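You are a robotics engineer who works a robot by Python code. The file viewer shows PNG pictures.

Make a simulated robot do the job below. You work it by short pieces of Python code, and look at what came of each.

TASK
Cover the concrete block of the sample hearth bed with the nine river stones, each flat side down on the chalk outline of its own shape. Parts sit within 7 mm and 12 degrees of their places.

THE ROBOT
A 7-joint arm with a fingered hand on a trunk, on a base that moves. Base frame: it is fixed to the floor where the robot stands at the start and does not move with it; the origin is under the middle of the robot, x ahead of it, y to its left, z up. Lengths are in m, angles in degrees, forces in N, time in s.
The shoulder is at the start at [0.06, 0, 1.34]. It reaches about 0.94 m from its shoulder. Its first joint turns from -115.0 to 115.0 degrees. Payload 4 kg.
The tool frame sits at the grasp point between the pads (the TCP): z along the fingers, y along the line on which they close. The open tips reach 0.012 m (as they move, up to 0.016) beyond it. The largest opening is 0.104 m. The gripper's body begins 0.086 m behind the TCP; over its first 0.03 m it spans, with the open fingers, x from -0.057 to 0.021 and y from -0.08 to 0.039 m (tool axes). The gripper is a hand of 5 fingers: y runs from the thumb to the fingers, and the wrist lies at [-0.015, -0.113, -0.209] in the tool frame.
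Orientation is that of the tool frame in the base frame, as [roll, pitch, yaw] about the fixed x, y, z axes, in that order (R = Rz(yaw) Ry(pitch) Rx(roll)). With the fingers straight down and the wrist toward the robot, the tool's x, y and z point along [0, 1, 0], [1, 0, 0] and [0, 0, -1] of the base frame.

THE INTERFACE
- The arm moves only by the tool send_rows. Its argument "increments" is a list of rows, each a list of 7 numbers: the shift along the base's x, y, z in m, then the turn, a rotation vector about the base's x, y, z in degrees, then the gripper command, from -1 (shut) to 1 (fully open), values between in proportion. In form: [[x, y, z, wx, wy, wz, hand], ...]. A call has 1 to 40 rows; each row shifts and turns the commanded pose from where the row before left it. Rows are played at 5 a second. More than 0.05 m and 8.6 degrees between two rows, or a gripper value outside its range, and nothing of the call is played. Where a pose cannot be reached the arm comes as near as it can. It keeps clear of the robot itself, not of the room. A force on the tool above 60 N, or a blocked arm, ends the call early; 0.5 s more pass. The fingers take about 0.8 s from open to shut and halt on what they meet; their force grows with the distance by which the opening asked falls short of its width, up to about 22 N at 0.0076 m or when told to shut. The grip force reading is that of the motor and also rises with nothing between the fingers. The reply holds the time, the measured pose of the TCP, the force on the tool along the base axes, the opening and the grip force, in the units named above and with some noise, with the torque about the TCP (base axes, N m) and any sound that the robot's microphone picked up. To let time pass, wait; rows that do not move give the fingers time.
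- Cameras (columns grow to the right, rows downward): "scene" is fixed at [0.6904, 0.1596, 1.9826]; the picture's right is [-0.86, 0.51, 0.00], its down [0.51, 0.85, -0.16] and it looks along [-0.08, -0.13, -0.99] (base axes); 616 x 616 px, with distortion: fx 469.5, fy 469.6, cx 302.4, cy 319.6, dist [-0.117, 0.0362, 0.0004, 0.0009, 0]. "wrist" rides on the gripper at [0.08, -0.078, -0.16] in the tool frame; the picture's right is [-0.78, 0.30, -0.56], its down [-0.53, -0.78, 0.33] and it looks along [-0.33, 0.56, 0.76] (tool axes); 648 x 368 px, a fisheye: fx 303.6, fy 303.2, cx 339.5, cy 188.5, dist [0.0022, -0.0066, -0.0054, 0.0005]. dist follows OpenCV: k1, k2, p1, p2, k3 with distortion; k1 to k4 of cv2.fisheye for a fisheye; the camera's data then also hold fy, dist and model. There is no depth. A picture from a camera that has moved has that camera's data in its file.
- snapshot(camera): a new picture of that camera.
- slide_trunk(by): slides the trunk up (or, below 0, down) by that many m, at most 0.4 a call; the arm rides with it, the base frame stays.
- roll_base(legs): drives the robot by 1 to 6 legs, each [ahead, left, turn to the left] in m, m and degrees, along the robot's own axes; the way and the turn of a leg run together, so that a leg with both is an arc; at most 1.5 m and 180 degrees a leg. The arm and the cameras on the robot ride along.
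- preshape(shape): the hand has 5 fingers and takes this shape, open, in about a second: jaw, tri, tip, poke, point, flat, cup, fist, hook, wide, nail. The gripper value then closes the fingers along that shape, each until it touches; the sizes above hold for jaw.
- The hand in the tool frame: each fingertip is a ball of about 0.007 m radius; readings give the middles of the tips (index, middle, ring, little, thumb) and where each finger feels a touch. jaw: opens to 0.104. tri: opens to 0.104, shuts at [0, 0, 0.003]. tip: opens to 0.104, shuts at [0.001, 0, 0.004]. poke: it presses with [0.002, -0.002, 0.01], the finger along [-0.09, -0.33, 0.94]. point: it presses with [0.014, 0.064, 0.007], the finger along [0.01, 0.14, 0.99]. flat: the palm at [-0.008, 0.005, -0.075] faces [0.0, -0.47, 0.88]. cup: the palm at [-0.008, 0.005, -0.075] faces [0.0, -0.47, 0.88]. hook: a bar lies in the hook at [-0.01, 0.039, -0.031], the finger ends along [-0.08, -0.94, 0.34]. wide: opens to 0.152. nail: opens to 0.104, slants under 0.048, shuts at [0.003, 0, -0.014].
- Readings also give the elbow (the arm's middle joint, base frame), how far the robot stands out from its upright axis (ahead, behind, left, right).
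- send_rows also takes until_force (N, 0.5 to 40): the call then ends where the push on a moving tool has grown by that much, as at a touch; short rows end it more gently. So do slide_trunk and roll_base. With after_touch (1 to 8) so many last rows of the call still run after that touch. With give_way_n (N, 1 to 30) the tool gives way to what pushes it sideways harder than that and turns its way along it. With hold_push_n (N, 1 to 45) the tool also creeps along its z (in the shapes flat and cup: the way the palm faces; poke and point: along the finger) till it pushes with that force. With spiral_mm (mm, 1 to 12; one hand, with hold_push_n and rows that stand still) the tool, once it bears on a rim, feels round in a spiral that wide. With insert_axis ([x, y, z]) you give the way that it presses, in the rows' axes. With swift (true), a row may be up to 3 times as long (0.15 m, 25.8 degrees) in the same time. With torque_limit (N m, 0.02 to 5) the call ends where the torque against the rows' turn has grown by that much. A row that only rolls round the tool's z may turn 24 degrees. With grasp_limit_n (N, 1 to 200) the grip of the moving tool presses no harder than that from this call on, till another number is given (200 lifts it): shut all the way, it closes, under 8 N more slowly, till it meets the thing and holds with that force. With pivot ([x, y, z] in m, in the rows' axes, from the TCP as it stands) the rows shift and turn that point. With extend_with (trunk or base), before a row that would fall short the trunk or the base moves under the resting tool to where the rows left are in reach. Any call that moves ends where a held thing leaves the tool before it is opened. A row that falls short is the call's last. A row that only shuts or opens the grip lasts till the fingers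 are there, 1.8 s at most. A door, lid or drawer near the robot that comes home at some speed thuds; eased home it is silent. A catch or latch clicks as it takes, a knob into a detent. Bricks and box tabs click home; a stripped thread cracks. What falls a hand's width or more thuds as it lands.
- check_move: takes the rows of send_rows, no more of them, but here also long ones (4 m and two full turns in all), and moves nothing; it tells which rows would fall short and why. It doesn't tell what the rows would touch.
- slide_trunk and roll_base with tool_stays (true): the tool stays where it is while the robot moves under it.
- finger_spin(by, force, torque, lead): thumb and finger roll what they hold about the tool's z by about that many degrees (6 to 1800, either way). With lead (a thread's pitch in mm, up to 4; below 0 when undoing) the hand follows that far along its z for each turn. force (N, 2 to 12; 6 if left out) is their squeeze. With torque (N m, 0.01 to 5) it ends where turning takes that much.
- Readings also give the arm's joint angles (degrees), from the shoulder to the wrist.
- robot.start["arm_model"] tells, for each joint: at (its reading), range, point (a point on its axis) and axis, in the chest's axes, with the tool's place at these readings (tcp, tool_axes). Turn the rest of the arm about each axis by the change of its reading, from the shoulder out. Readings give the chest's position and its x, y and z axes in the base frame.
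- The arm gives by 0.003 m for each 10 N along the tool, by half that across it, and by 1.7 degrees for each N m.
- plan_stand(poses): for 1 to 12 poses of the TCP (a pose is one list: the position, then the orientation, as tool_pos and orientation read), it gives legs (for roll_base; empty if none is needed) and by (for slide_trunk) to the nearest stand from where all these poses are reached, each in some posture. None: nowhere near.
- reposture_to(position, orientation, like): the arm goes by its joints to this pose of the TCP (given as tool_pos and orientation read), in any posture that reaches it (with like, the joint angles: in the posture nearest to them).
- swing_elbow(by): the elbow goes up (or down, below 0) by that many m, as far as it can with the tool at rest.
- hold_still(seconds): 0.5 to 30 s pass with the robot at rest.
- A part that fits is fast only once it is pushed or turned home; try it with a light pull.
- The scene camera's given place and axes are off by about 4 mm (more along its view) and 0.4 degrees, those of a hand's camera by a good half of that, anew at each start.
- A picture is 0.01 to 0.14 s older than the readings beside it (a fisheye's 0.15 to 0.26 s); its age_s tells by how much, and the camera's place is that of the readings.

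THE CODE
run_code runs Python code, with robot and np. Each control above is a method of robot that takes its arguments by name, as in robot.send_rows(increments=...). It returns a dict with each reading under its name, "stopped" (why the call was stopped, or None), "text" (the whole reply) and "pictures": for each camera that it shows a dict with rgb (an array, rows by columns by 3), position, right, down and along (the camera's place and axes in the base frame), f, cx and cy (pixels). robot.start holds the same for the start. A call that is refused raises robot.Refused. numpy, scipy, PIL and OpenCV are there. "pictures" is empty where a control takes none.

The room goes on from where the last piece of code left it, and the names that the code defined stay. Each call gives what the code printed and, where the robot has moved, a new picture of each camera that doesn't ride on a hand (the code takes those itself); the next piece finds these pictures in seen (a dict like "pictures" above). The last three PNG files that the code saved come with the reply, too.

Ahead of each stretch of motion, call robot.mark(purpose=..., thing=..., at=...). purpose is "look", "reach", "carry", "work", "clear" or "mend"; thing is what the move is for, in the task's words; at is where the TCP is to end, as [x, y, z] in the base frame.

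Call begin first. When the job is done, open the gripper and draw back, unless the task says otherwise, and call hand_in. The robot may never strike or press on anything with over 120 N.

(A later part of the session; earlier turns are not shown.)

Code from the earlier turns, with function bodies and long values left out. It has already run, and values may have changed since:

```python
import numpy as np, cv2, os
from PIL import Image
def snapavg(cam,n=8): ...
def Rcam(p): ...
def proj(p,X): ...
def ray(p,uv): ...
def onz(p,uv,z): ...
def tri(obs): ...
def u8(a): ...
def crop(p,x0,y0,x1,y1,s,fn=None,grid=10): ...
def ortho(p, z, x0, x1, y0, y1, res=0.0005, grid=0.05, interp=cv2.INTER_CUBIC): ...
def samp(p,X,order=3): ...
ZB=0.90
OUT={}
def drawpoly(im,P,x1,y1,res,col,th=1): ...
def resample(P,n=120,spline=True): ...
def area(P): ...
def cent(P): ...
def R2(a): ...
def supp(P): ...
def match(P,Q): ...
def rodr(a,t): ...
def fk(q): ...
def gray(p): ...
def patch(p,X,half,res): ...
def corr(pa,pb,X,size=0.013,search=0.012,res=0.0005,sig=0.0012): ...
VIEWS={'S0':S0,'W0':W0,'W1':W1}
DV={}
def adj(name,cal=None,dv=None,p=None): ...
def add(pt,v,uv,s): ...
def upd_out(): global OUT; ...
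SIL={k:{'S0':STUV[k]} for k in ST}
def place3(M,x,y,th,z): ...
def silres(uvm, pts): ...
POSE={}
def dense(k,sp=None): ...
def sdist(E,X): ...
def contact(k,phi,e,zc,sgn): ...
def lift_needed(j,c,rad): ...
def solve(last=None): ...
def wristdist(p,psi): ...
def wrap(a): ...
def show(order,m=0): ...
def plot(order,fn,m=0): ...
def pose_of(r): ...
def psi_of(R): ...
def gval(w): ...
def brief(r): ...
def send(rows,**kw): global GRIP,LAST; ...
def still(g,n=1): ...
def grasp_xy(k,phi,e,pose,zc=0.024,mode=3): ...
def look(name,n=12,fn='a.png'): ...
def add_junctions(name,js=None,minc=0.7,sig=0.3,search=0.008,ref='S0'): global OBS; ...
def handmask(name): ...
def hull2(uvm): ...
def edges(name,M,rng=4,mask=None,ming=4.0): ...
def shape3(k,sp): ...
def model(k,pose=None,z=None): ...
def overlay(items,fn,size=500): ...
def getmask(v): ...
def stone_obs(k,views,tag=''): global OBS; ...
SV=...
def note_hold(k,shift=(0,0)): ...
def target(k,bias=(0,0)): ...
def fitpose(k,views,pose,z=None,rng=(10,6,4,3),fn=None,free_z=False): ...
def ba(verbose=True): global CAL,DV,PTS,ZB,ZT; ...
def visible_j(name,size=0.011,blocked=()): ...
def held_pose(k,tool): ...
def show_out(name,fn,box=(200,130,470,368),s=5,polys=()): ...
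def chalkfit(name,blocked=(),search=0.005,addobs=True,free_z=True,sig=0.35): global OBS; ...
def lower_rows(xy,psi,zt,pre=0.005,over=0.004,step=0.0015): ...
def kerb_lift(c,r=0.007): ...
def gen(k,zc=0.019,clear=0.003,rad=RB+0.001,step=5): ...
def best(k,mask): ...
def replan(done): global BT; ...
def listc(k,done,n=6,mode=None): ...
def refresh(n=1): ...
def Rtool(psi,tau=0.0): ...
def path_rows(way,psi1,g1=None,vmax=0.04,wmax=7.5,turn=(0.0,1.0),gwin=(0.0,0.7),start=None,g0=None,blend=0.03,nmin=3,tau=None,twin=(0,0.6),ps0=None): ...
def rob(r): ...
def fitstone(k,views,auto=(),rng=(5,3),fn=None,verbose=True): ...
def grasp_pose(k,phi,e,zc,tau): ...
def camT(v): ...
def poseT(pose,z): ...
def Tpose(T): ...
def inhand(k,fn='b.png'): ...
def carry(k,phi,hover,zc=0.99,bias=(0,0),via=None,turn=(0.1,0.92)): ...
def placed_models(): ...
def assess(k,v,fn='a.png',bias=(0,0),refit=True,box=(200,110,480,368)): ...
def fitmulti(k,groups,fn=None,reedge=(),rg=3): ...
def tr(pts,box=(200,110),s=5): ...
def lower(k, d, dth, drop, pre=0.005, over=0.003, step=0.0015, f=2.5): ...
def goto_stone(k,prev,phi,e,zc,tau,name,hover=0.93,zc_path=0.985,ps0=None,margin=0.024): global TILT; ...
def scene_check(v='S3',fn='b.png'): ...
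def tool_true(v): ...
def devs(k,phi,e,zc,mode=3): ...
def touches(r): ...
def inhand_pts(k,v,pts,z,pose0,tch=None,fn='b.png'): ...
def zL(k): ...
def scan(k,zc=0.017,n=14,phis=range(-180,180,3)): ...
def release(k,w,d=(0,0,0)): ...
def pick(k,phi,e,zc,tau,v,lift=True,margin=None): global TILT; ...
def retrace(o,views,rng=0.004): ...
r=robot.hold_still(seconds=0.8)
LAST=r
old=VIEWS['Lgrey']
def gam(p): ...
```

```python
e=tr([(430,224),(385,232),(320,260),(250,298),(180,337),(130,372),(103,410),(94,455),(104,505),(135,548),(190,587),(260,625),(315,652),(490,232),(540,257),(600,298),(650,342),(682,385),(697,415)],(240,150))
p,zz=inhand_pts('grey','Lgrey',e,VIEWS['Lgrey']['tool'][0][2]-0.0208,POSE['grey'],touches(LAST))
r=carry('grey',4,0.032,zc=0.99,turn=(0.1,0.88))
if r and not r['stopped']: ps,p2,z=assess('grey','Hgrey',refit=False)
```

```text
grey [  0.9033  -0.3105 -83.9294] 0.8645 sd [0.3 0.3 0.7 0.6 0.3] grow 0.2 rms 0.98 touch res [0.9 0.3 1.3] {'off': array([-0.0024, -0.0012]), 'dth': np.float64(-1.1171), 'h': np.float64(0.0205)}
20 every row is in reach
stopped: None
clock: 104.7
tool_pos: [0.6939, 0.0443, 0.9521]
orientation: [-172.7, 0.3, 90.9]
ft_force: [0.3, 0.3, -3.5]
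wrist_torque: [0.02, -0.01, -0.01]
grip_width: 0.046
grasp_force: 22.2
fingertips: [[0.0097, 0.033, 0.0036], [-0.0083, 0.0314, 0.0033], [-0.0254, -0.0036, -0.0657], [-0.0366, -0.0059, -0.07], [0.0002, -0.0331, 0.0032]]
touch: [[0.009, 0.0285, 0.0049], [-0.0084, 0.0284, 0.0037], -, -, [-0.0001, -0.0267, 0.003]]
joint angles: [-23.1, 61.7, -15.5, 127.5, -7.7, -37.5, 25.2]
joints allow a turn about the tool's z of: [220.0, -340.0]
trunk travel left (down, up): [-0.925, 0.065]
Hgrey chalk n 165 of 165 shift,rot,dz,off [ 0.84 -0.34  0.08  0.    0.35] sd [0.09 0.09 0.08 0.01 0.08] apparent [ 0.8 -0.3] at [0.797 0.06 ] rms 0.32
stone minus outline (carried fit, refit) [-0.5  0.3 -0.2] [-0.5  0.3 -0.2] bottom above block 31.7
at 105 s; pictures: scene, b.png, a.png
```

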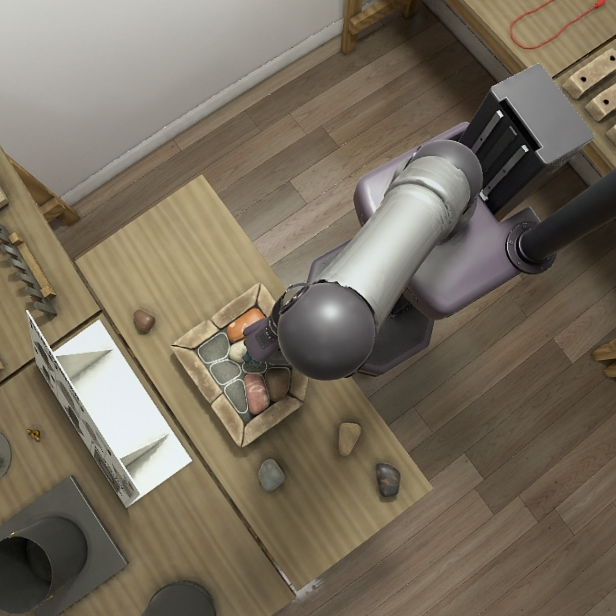

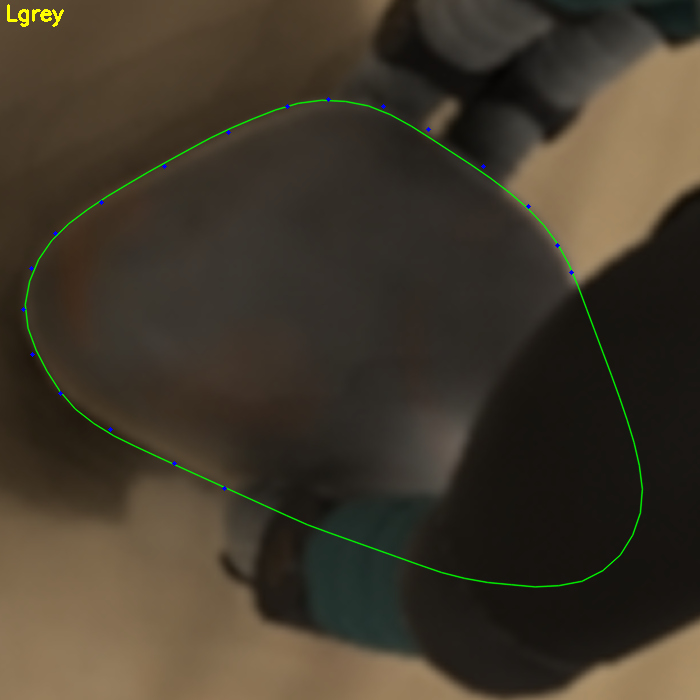

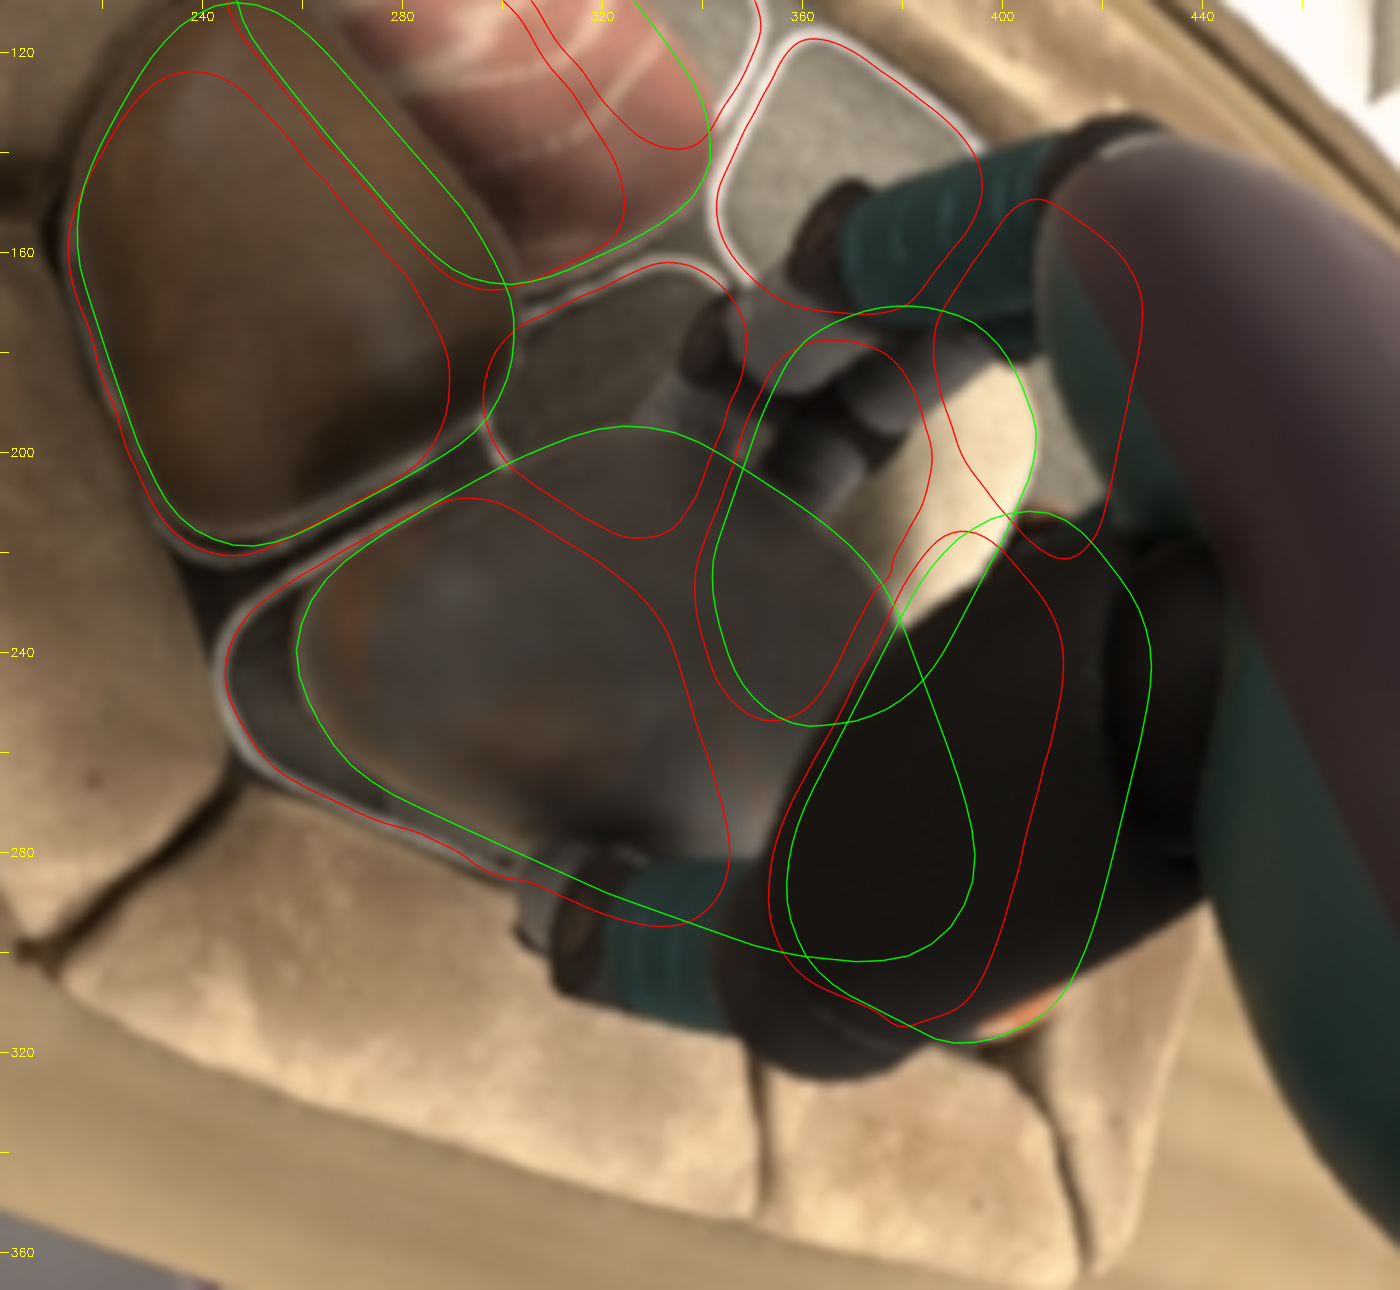

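```python
r=lower('grey',(0.5,-0.2),0.2,z-ZB,pre=0.007,f=3.5)
ps,p2,z=assess('grey','Pgrey',refit=False)
scan('tan',n=6)
```

```text
stopped: stopped in row 11: the force on the tool changed by as much as was asked; the commanded pose now lies on the row's line, as far along as the tool got
clock: 107.4
tool_pos: [0.6926, 0.0437, 0.9245]
orientation: [-172.7, 0.3, 91.4]
ft_force: [1.4, 0.2, -4.2]
wrist_torque: [0.06, -0.05, 0.03]
grip_width: 0.0459
grasp_force: 22.2
fingertips: [[0.0097, 0.033, 0.0036], [-0.0083, 0.0314, 0.0033], [-0.0254, -0.0036, -0.0657], [-0.0366, -0.0059, -0.07], [0.0002, -0.0331, 0.0032]]
touch: [[0.0088, 0.0292, 0.0052], [-0.0088, 0.0282, 0.0042], -, -, [-0.0001, -0.0271, 0.0032]]
joint angles: [-23.4, 67.7, -15.2, 124.5, -6.9, -40.3, 25.8]
joints allow a turn about the tool's z of: [220.0, -340.0]
trunk travel left (down, up): [-0.927, 0.063]
stopped in row 11: the force on the tool changed by as much as was asked; the commanded pose now lies on the row's line, as far along as the tool got
expected touch z 0.9204
Pgrey chalk n 129 of 130 shift,rot,dz,off [1.58 0.89 0.13 0.   0.42] sd [0.12 0.1  0.1  0.01 0.1 ] apparent [1.6 0.9] at [0.812 0.058] rms 0.4
stone minus outline (carried fit, refit) [-0.6 -0.9  0.2] [-0.6 -0.9  0.2] bottom above block 3.8
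q,phi,pick,e,w,dev,clear,kerb (np.float64(0.28), -102, -140, -3, 75, [-1, 6, -11], np.float64(9.7), [0.0, 0.0, 0.0])
q,phi,pick,e,w,dev,clear,kerb (np.float64(0.34), -93, -131, 2, 74, [1, 0, -8], np.float64(6.7), [0.0, 0.0, 0.0])
q,phi,pick,e,w,dev,clear,kerb (np.float64(1.14), -111, -149, -5, 74, [5, 21, -18], np.float64(8.2), [2.0, 0.0, 0.0])
q,phi,pick,e,w,dev,clear,kerb (np.float64(1.6), 69, 31, 6, 74, [-1, 28, -27], np.float64(5.7), [0.0, 5.3, 0.0])
q,phi,pick,e,w,dev,clear,kerb (np.float64(2.28), -84, -122, 5, 73, [-3, 5, -21], np.float64(1.7), [0.0, 0.0, 0.0])
q,phi,pick,e,w,dev,clear,kerb (np.float64(2.31), 81, 43, -1, 73, [-7, 28, -19], np.float64(2.1), [0.0, 4.7, 0.0])
at 107 s; pictures: scene, a.png
```

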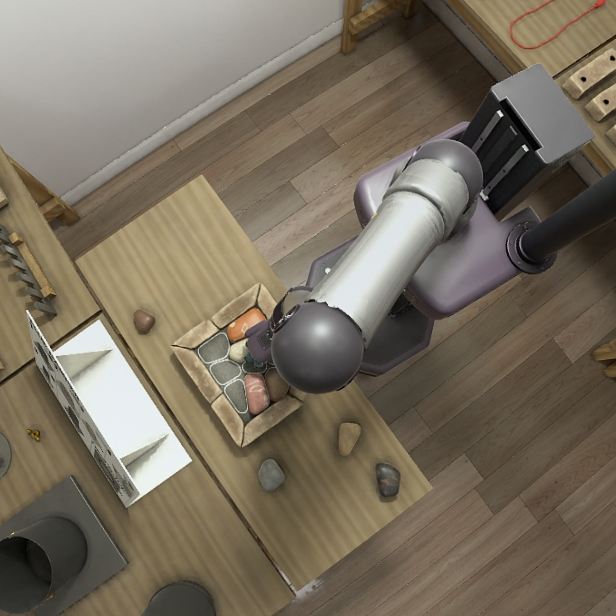

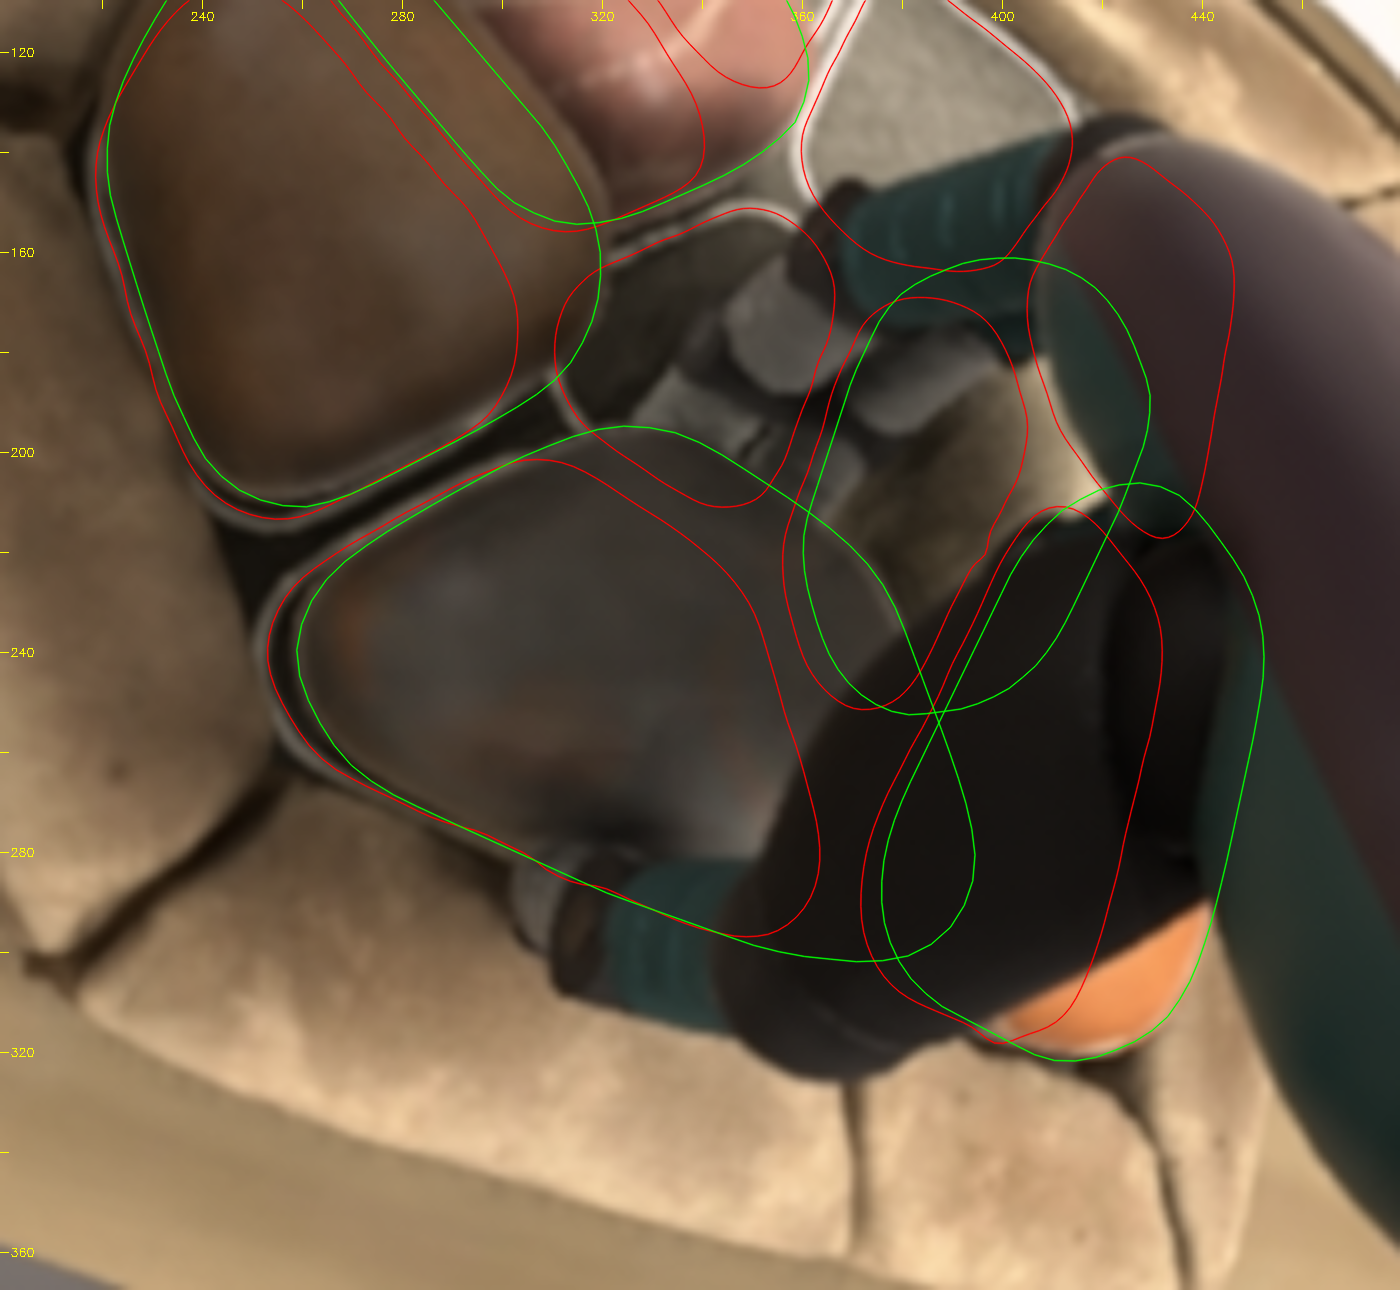

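```python
for phi in (-101,-98,-95,-92): print(phi,[(e,devs('tan',phi,e*1e-3,0.015)) for e in (-3,-2,-1,0,1,2)])
r=release('grey',0.066,(0,0.0007,-0.0006))
r=goto_stone('tan','grey',-97,-0.0005,0.015,0,'W8',hover=0.93)
VIEWS['S3']=snapavg('scene',6); scene_check()
```

```text
-101 [(-3, [-1, 2, -10]), (-2, [0, -2, -11]), (-1, [2, -4, -12]), (0, [6, -5, -12]), (1, [10, -6, -13]), (2, [13, -6, -14])]
-98 [(-3, [-9, -1, -9]), (-2, [-2, -2, -9]), (-1, [1, -3, -10]), (0, [2, -4, -11]), (1, [3, -4, -11]), (2, [6, -4, -11])]
-95 [(-3, [-12, 0, -7]), (-2, [-12, -1, -8]), (-1, [-9, -1, -8]), (0, [-3, -1, -8]), (1, [3, -2, -9]), (2, [5, -2, -9])]
-92 [(-3, [-17, 2, -5]), (-2, [-12, 1, -5]), (-1, [-10, 1, -6]), (0, [-9, 1, -6]), (1, [-8, 1, -7]), (2, [-4, 1, -8])]
stopped: None
clock: 109.0
tool_pos: [0.6925, 0.0441, 0.923]
orientation: [-172.9, -0.2, 91.5]
ft_force: [0.4, 1.1, -0.3]
wrist_torque: [0.0, 0.0, -0.01]
grip_width: 0.0676
grasp_force: 0.0
fingertips: [[0.0092, 0.0399, 0.0037], [-0.009, 0.0404, 0.0046], [-0.0243, -0.0059, -0.058], [-0.0368, -0.0079, -0.0643], [-0.0001, -0.0408, 0.003]]
joint angles: [-23.1, 67.9, -15.0, 124.4, -7.1, -40.7, 25.9]
joints allow a turn about the tool's z of: [220.0, -340.0]
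trunk travel left (down, up): [-0.927, 0.063]
23 psi -134.7 every row is in reach
stopped: None
clock: 114.0
tool_pos: [0.6476, 0.3104, 0.9295]
orientation: [179.8, 0.3, -44.7]
ft_force: [0.4, 0.1, 0.4]
wrist_torque: [0.0, 0.01, -0.06]
grip_width: 0.0977
grasp_force: 0.1
fingertips: [[0.0081, 0.0517, 0.0049], [-0.008, 0.0555, 0.004], [-0.0241, -0.007, -0.0551], [-0.0362, -0.0087, -0.0601], [0.0003, -0.0573, 0.002]]
joint angles: [-78.1, 93.5, -58.0, 68.3, 61.2, 91.1, 151.1]
joints allow a turn about the tool's z of: [30.0, -90.0]
trunk travel left (down, up): [-0.92, 0.07]
at 114 s; pictures: scene, a.png, b.png
```

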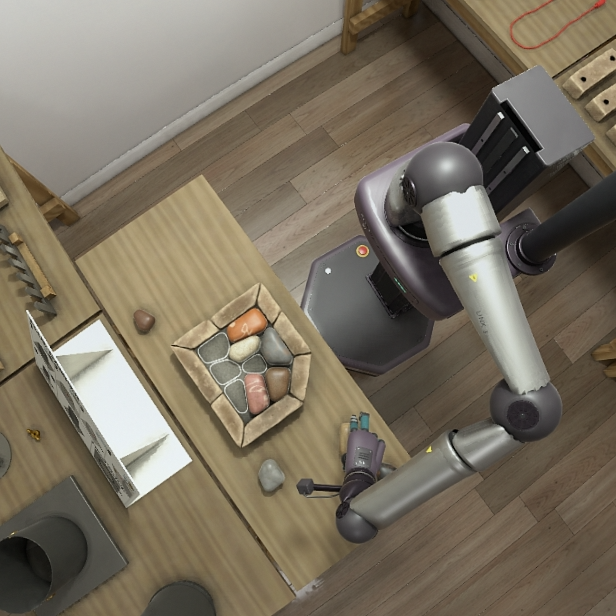

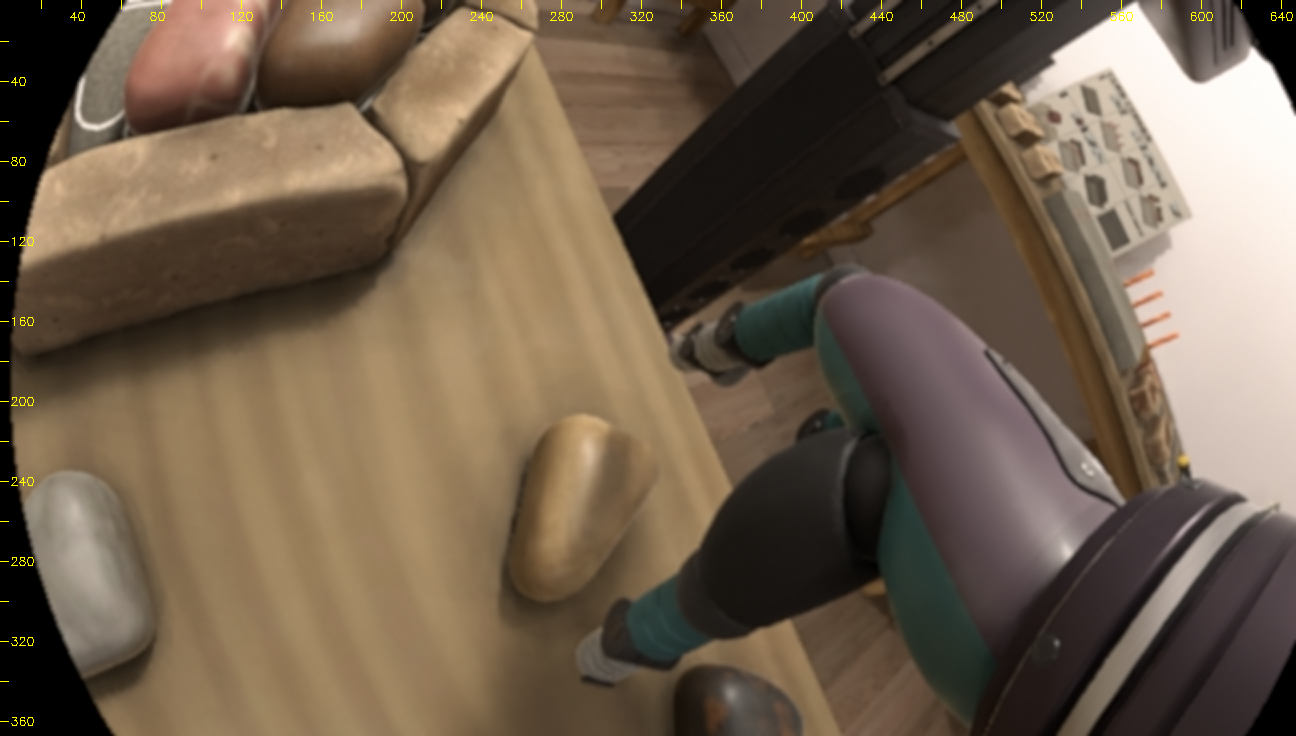

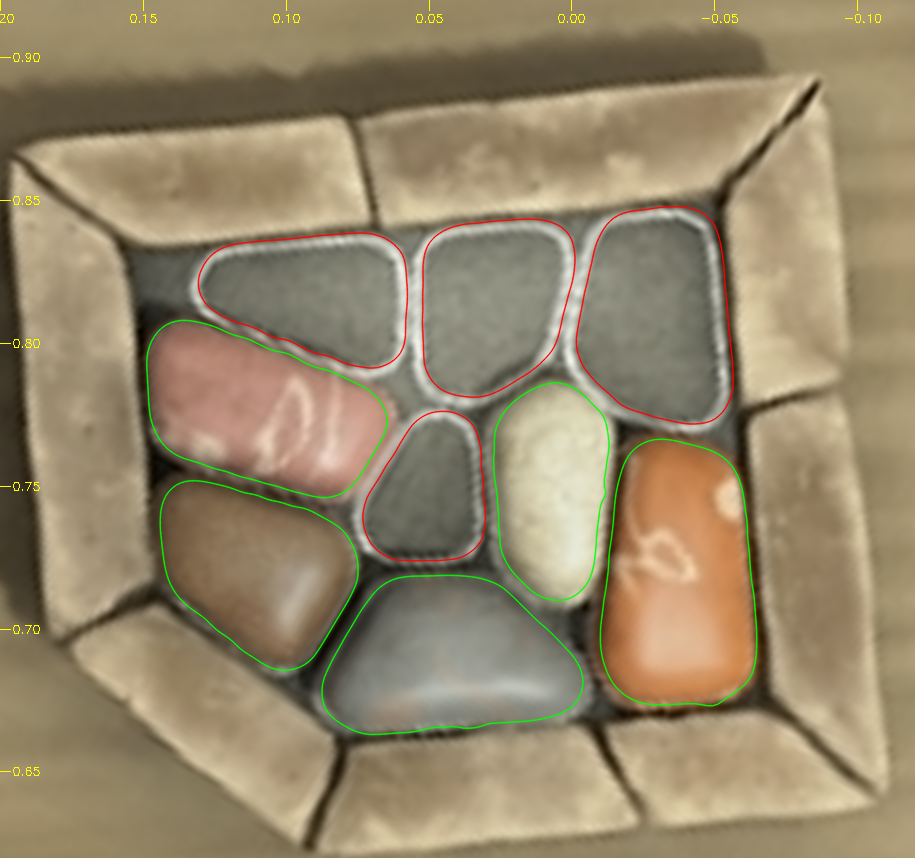

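```python
SV['tan']=SV['tan']+['W8']; fitstone('tan',SV['tan'],auto=['W8'],rng=(5,3))
refresh(1)
overlay([(v,model('tan'),SIL['tan'][v]) for v in SV['tan']],'b.png',500)
print(tool_true('W8')[0],VIEWS['W8']['tool'][0])
print(fitpose('tan',['W8'],POSE['tan'],rng=(3,))[0],POSE['tan'])
for phi in (-101,-98,-95,-92): print(phi,[(e,devs('tan',phi,e*1e-3,0.015)) for e in (-3,-2,-1,0,1,2)])
```

```text
tan [647.55 305.16 -37.55  38.39  11.96   2.97   0.06   1.49   0.9   -0.91] rms 0.69
scene [ 2.1 -1.1 -1.4] [ 0.08 -0.16  0.03] wrist [-0.3  1.   2. ] [0.14 0.07 0.05] sd [0.8 0.6 1.1]
ZB 0.8995 1.4 ZT 0.8491 1.5 J0 [0.783  0.0542 0.8995] [0.5 0.5 1.4]
{'W0': 0.57, 'W1': 0.33, 'H2': 0.14, 'W4': 0.28, 'W7': 1.13, 'W6': 0.83, 'P1': 0.21, 'W3': 0.12, 'W5': 0.65, 'W2': 0.17, 'W8': 0.04, 'S0': 0.32}
small [ 929.68 -187.44  -62.93   36.92   15.44    2.86    0.09   -0.28   -0.59    1.87] rms 0.45
lgrey [846.23 287.17  93.04  43.03  16.85   3.29   0.25   1.33  -3.11  -0.91] rms 0.41
black [619.05 435.16  63.63  38.97  13.35   3.14   0.1    0.64   2.07   0.94] rms 0.39
tan [647.57 305.27 -37.44  37.58  12.78   2.97   0.05   1.48   1.4   -1.57] rms 0.68
[0.64766765 0.31050179 0.92945901] [0.6476 0.3104 0.9295]
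tan pose [  0.6478   0.3052 -37.0719] z 0.8491 rms 0.75
[  0.64781358   0.30521939 -37.0719089 ] [  0.64757014   0.30526747 -37.43769446]
-101 [(-3, [-1, 3, -10]), (-2, [0, -2, -11]), (-1, [1, -4, -12]), (0, [5, -5, -12]), (1, [9, -6, -13]), (2, [12, -6, -13])]
-98 [(-3, [-8, -1, -9]), (-2, [-1, -2, -9]), (-1, [1, -3, -10]), (0, [2, -4, -11]), (1, [3, -4, -11]), (2, [5, -4, -11])]
-95 [(-3, [-12, 0, -7]), (-2, [-11, -1, -8]), (-1, [-8, -1, -8]), (0, [-2, -2, -8]), (1, [3, -2, -9]), (2, [5, -2, -9])]
-92 [(-3, [-14, 2, -5]), (-2, [-11, 1, -5]), (-1, [-10, 1, -6]), (0, [-9, 1, -6]), (1, [-8, 1, -7]), (2, [-3, 1, -8])]
at 114 s; pictures: b.png
```

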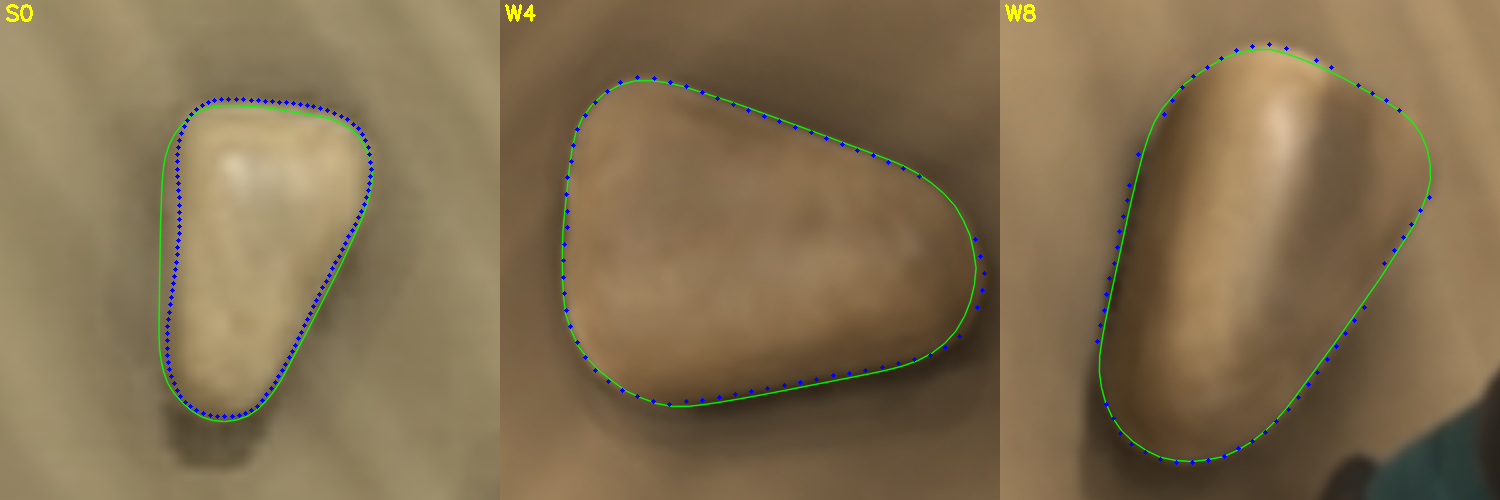

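```python
r=pick('tan',-97,-0.0003,0.015,0,'W8',margin=0.02)
del SV['tan']
```

```text
grasp [0.6506 0.3088 0.8676] -134.4 0.0769
stopped: None
clock: 117.4
tool_pos: [0.6517, 0.3078, 0.869]
orientation: [179.8, -0.2, -44.9]
ft_force: [-1.1, -0.2, -0.7]
mean force: [-0.29, -0.35, -0.11]
wrist_torque: [0.01, -0.01, -0.03]
grip_width: 0.0719
grasp_force: 22.1
fingertips: [[0.0091, 0.0424, 0.0037], [-0.0079, 0.0442, 0.0031], [-0.0249, -0.0063, -0.0619], [-0.0368, -0.0087, -0.0665], [0.0015, -0.0423, 0.0031]]
touch: [[0.0082, 0.0377, 0.0054], [-0.0075, 0.0405, 0.005], -, -, [0.0002, -0.0378, 0.0043]]
joint angles: [-75.2, 98.7, -55.2, 62.2, 62.1, 87.9, 154.0]
joints allow a turn about the tool's z of: [30.0, -360.0]
trunk travel left (down, up): [-0.92, 0.07]
stopped: None
clock: 118.8
tool_pos: [0.6526, 0.3077, 0.8838]
orientation: [179.8, -0.2, -44.9]
ft_force: [-1.1, -0.1, -2.3]
mean force: [-0.08, 0.06, -2.08]
wrist_torque: [0.02, -0.03, 0.02]
grip_width: 0.0714
grasp_force: 22.4
fingertips: [[0.0091, 0.0424, 0.0037], [-0.009, 0.0435, 0.0038], [-0.0247, -0.0049, -0.0649], [-0.0371, -0.0056, -0.0701], [-0.0003, -0.0428, 0.0029]]
touch: [[0.0081, 0.0382, 0.0052], [-0.0078, 0.0396, 0.0037], -, -, [0.0004, -0.0389, 0.0043]]
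joint angles: [-75.8, 96.8, -55.6, 64.2, 61.2, 88.4, 153.1]
joints allow a turn about the tool's z of: [30.0, -360.0]
trunk travel left (down, up): [-0.912, 0.078]
at 119 s; pictures: scene, a.png
```

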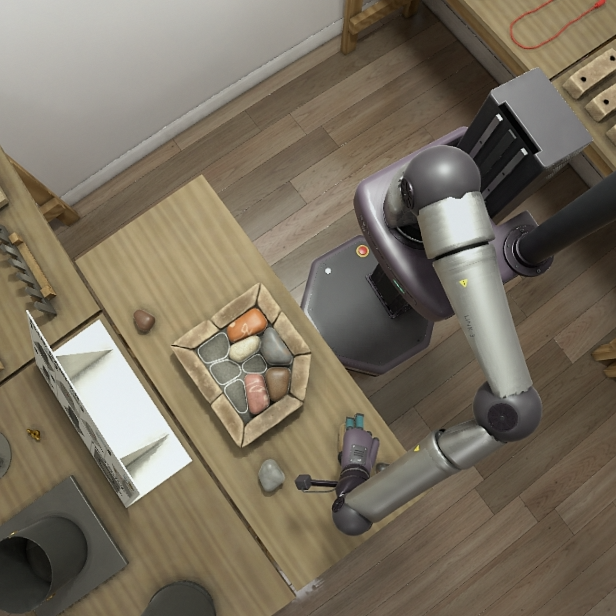

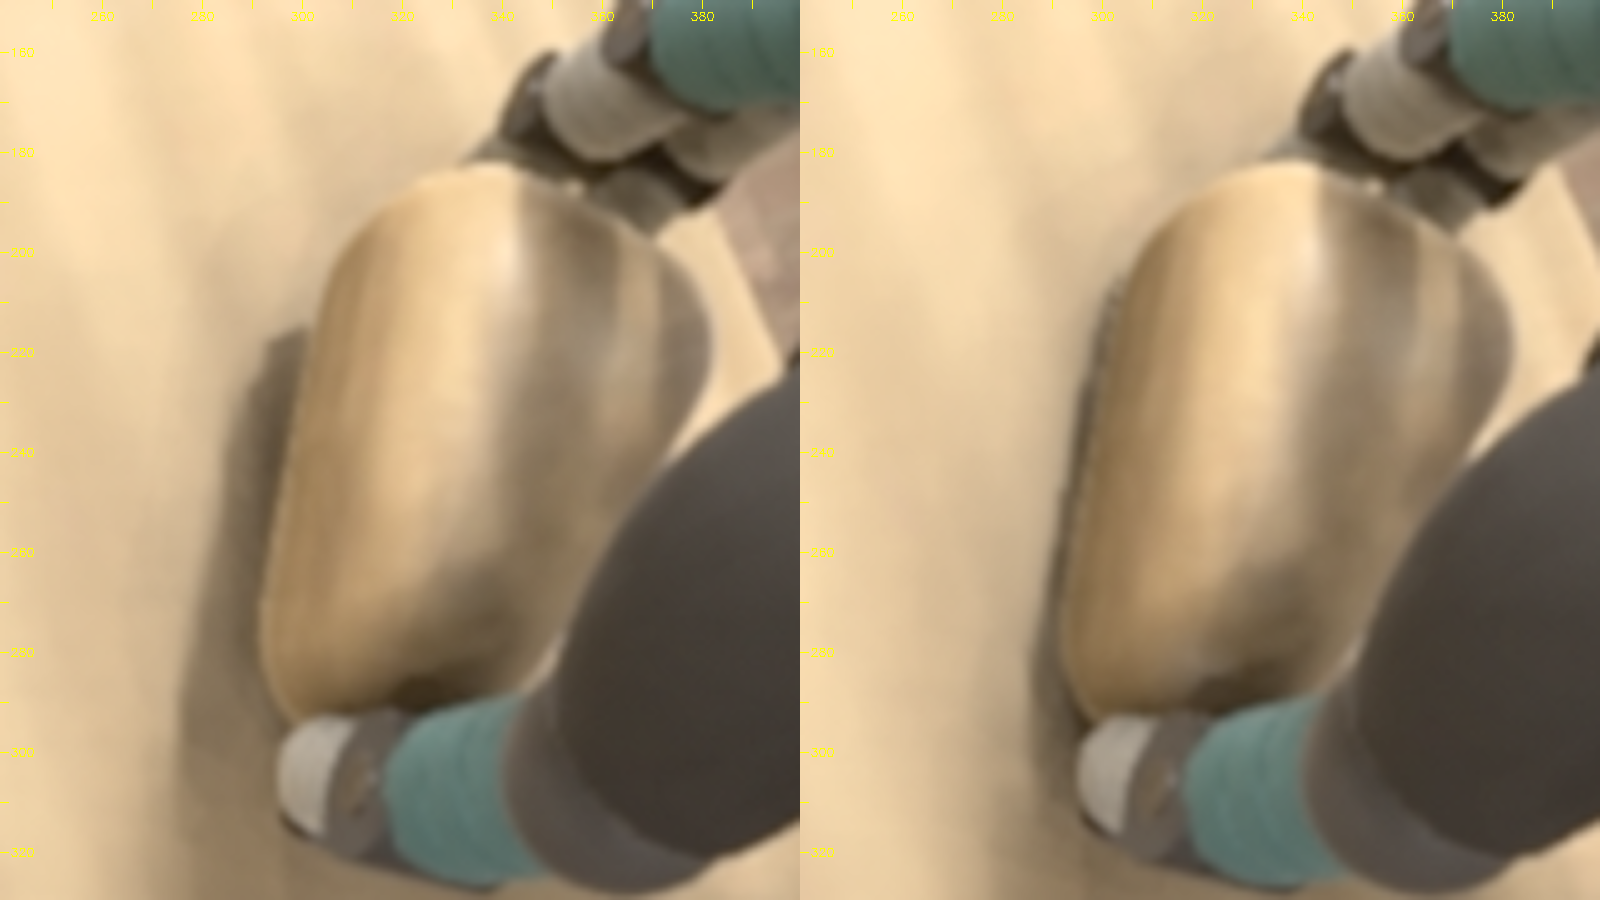

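```python
e=tr([(500,163),(450,170),(400,196),(355,240),(325,290),(308,360),(290,450),(272,545),(260,620),(263,665),(288,715),(560,185),(620,215),(670,248),(702,295),(712,345),(700,400),(675,440),(545,660),(520,690)],(240,150))
p,zz=inhand_pts('tan','Ltan',e,VIEWS['Ltan']['tool'][0][2]-0.0198,POSE['tan'],touches(LAST))
r=carry('tan',-97,0.034,zc=0.99,turn=(0.15,0.85))
if r and not r['stopped']: ps,p2,z=assess('tan','Htan',refit=False)
```

```text
tan [  0.6469   0.3045 -37.9696] 0.8651 sd [0.5 0.2 0.4 0.6 0.2] grow 0.2 rms 1.25 touch res [0.6 0.3 3.1] {'off': array([ 0.0063, -0.0018]), 'dth': np.float64(96.9311), 'h': np.float64(0.0187)}
16 every row is in reach
stopped: None
clock: 122.3
tool_pos: [0.8193, 0.0978, 0.9535]
orientation: [-179.7, 0.2, -6.7]
ft_force: [-0.2, 0.5, -2.5]
wrist_torque: [-0.01, -0.02, 0.02]
grip_width: 0.0719
grasp_force: 22.2
fingertips: [[0.0091, 0.0424, 0.0037], [-0.009, 0.0435, 0.0038], [-0.0247, -0.0049, -0.0649], [-0.0371, -0.0056, -0.0701], [-0.0003, -0.0428, 0.0029]]
touch: [[0.0086, 0.0373, 0.005], [-0.0089, 0.0391, 0.0041], -, -, [0.0008, -0.0376, 0.0044]]
joint angles: [-61.1, 91.7, -63.3, 79.1, 45.2, 62.6, 98.2]
joints allow a turn about the tool's z of: [90.0, -140.0]
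trunk travel left (down, up): [-0.92, 0.07]
Htan chalk n 103 of 106 shift,rot,dz,off [ 2.15  2.27 -0.33 -0.    0.14] sd [0.23 0.07 0.15 0.01 0.08] apparent [2.2 2.3] at [ 0.816 -0.012] rms 0.65
stone minus outline (carried fit, refit) [-1.6  0.6  0.2] [-1.6  0.6  0.2] bottom above block 33.8
at 122 s; pictures: scene, b.png, a.png
```

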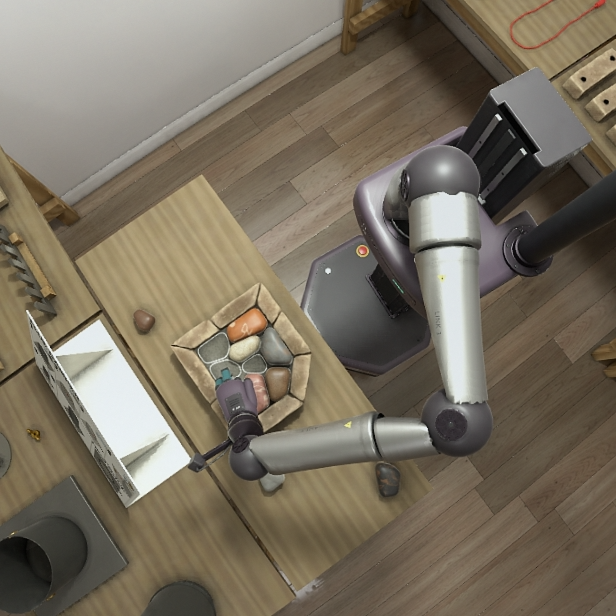

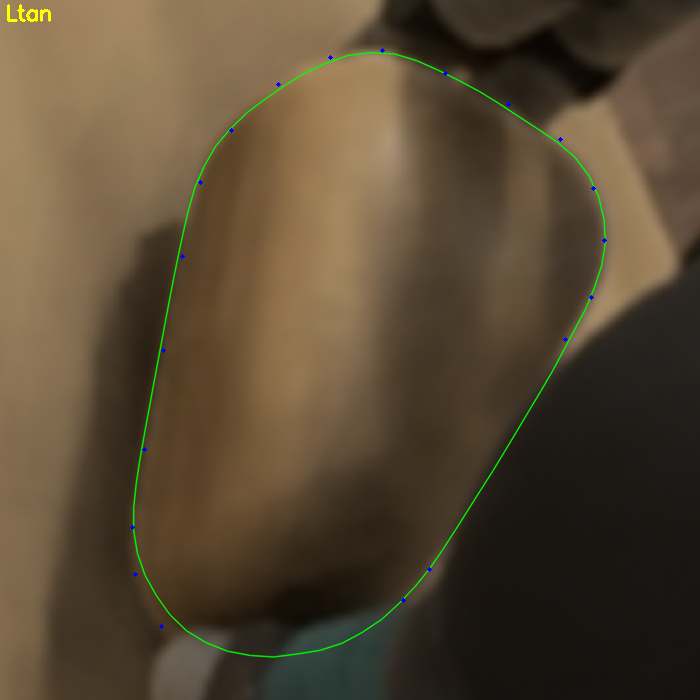

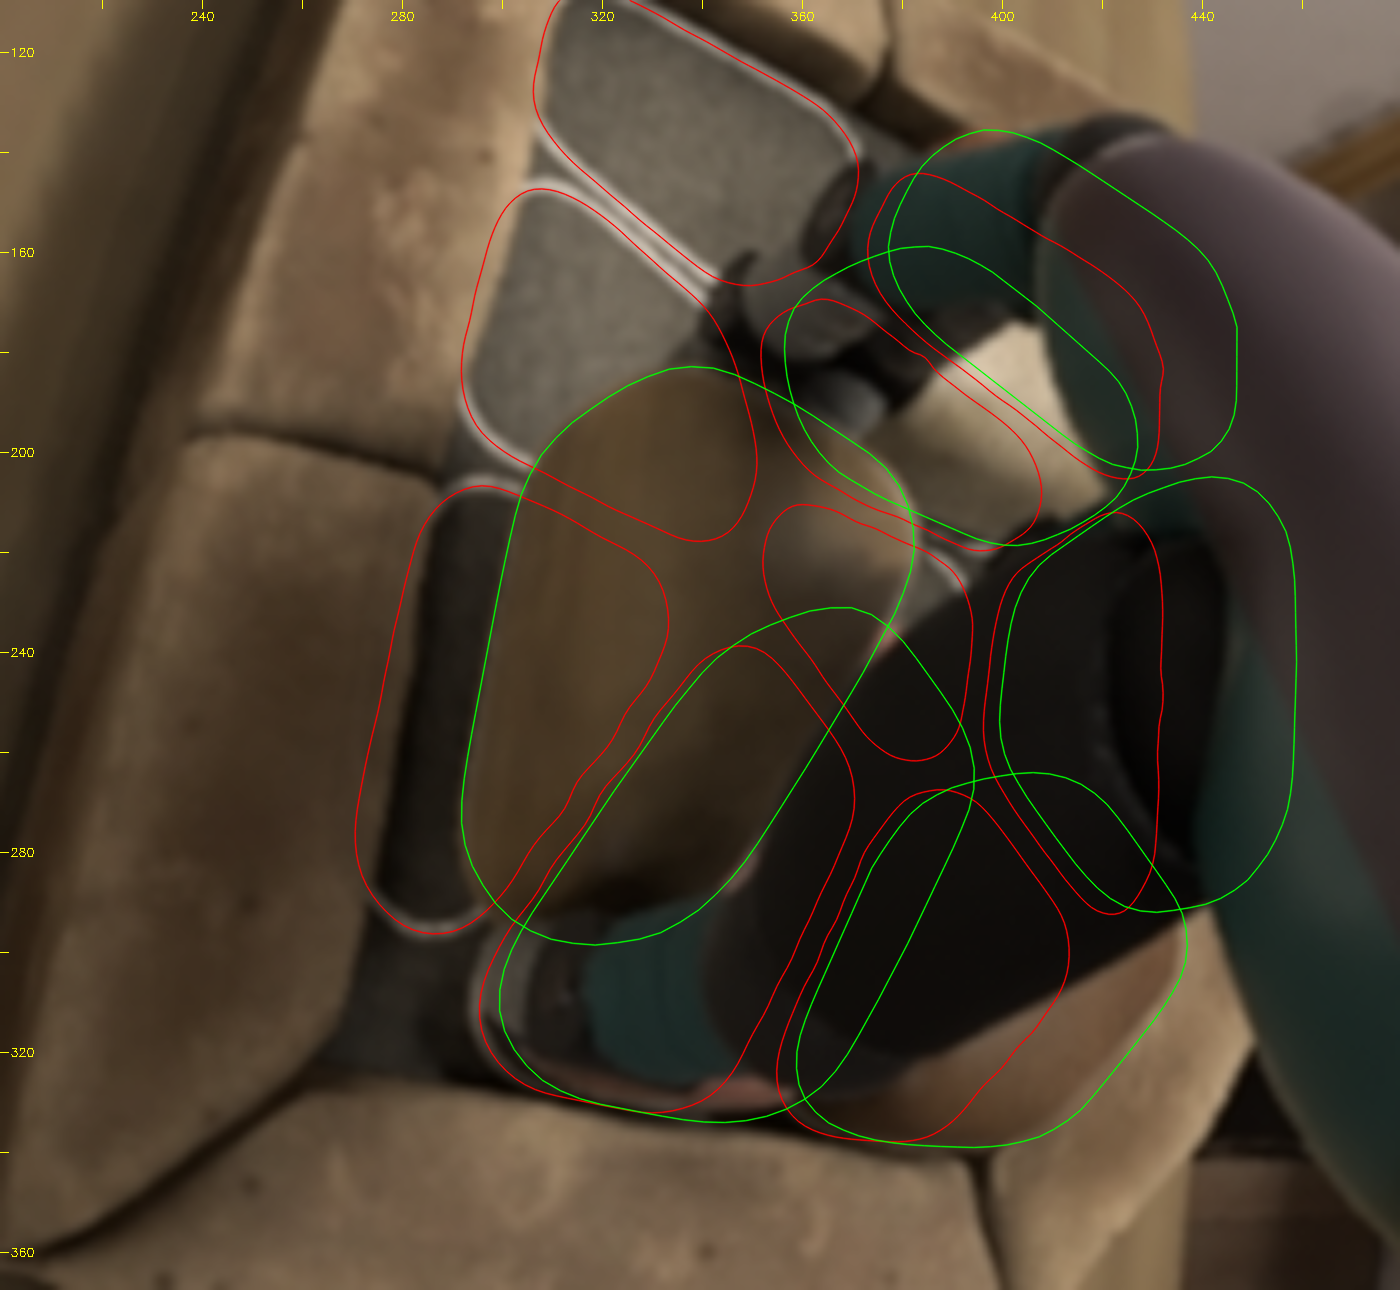

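```python
def chalk_view(v,fn,x0=0.76,x1=0.87,y0=-0.07,y1=0.17,res=0.00016,extra=()):
    c=adj(v); im=ortho(c,ZB,x0,x1,y0,y1,res,grid=0.02).astype(float); im=u8(255*(im/255)**0.6).copy()
    for P in OUT.values(): drawpoly(im,P,x1,y1,res,(255,0,0))
    for P in extra: drawpoly(im,P,x1,y1,res,(0,255,0))
    if fn: Image.fromarray(im).save(fn)
    return im
a=chalk_view('Htan',None); sv=DV.pop('Htan'); b=chalk_view('Htan',None); DV['Htan']=sv
Image.fromarray(np.vstack([a,b])).save('a.png')
```

```text
at 122 s; pictures: a.png
```

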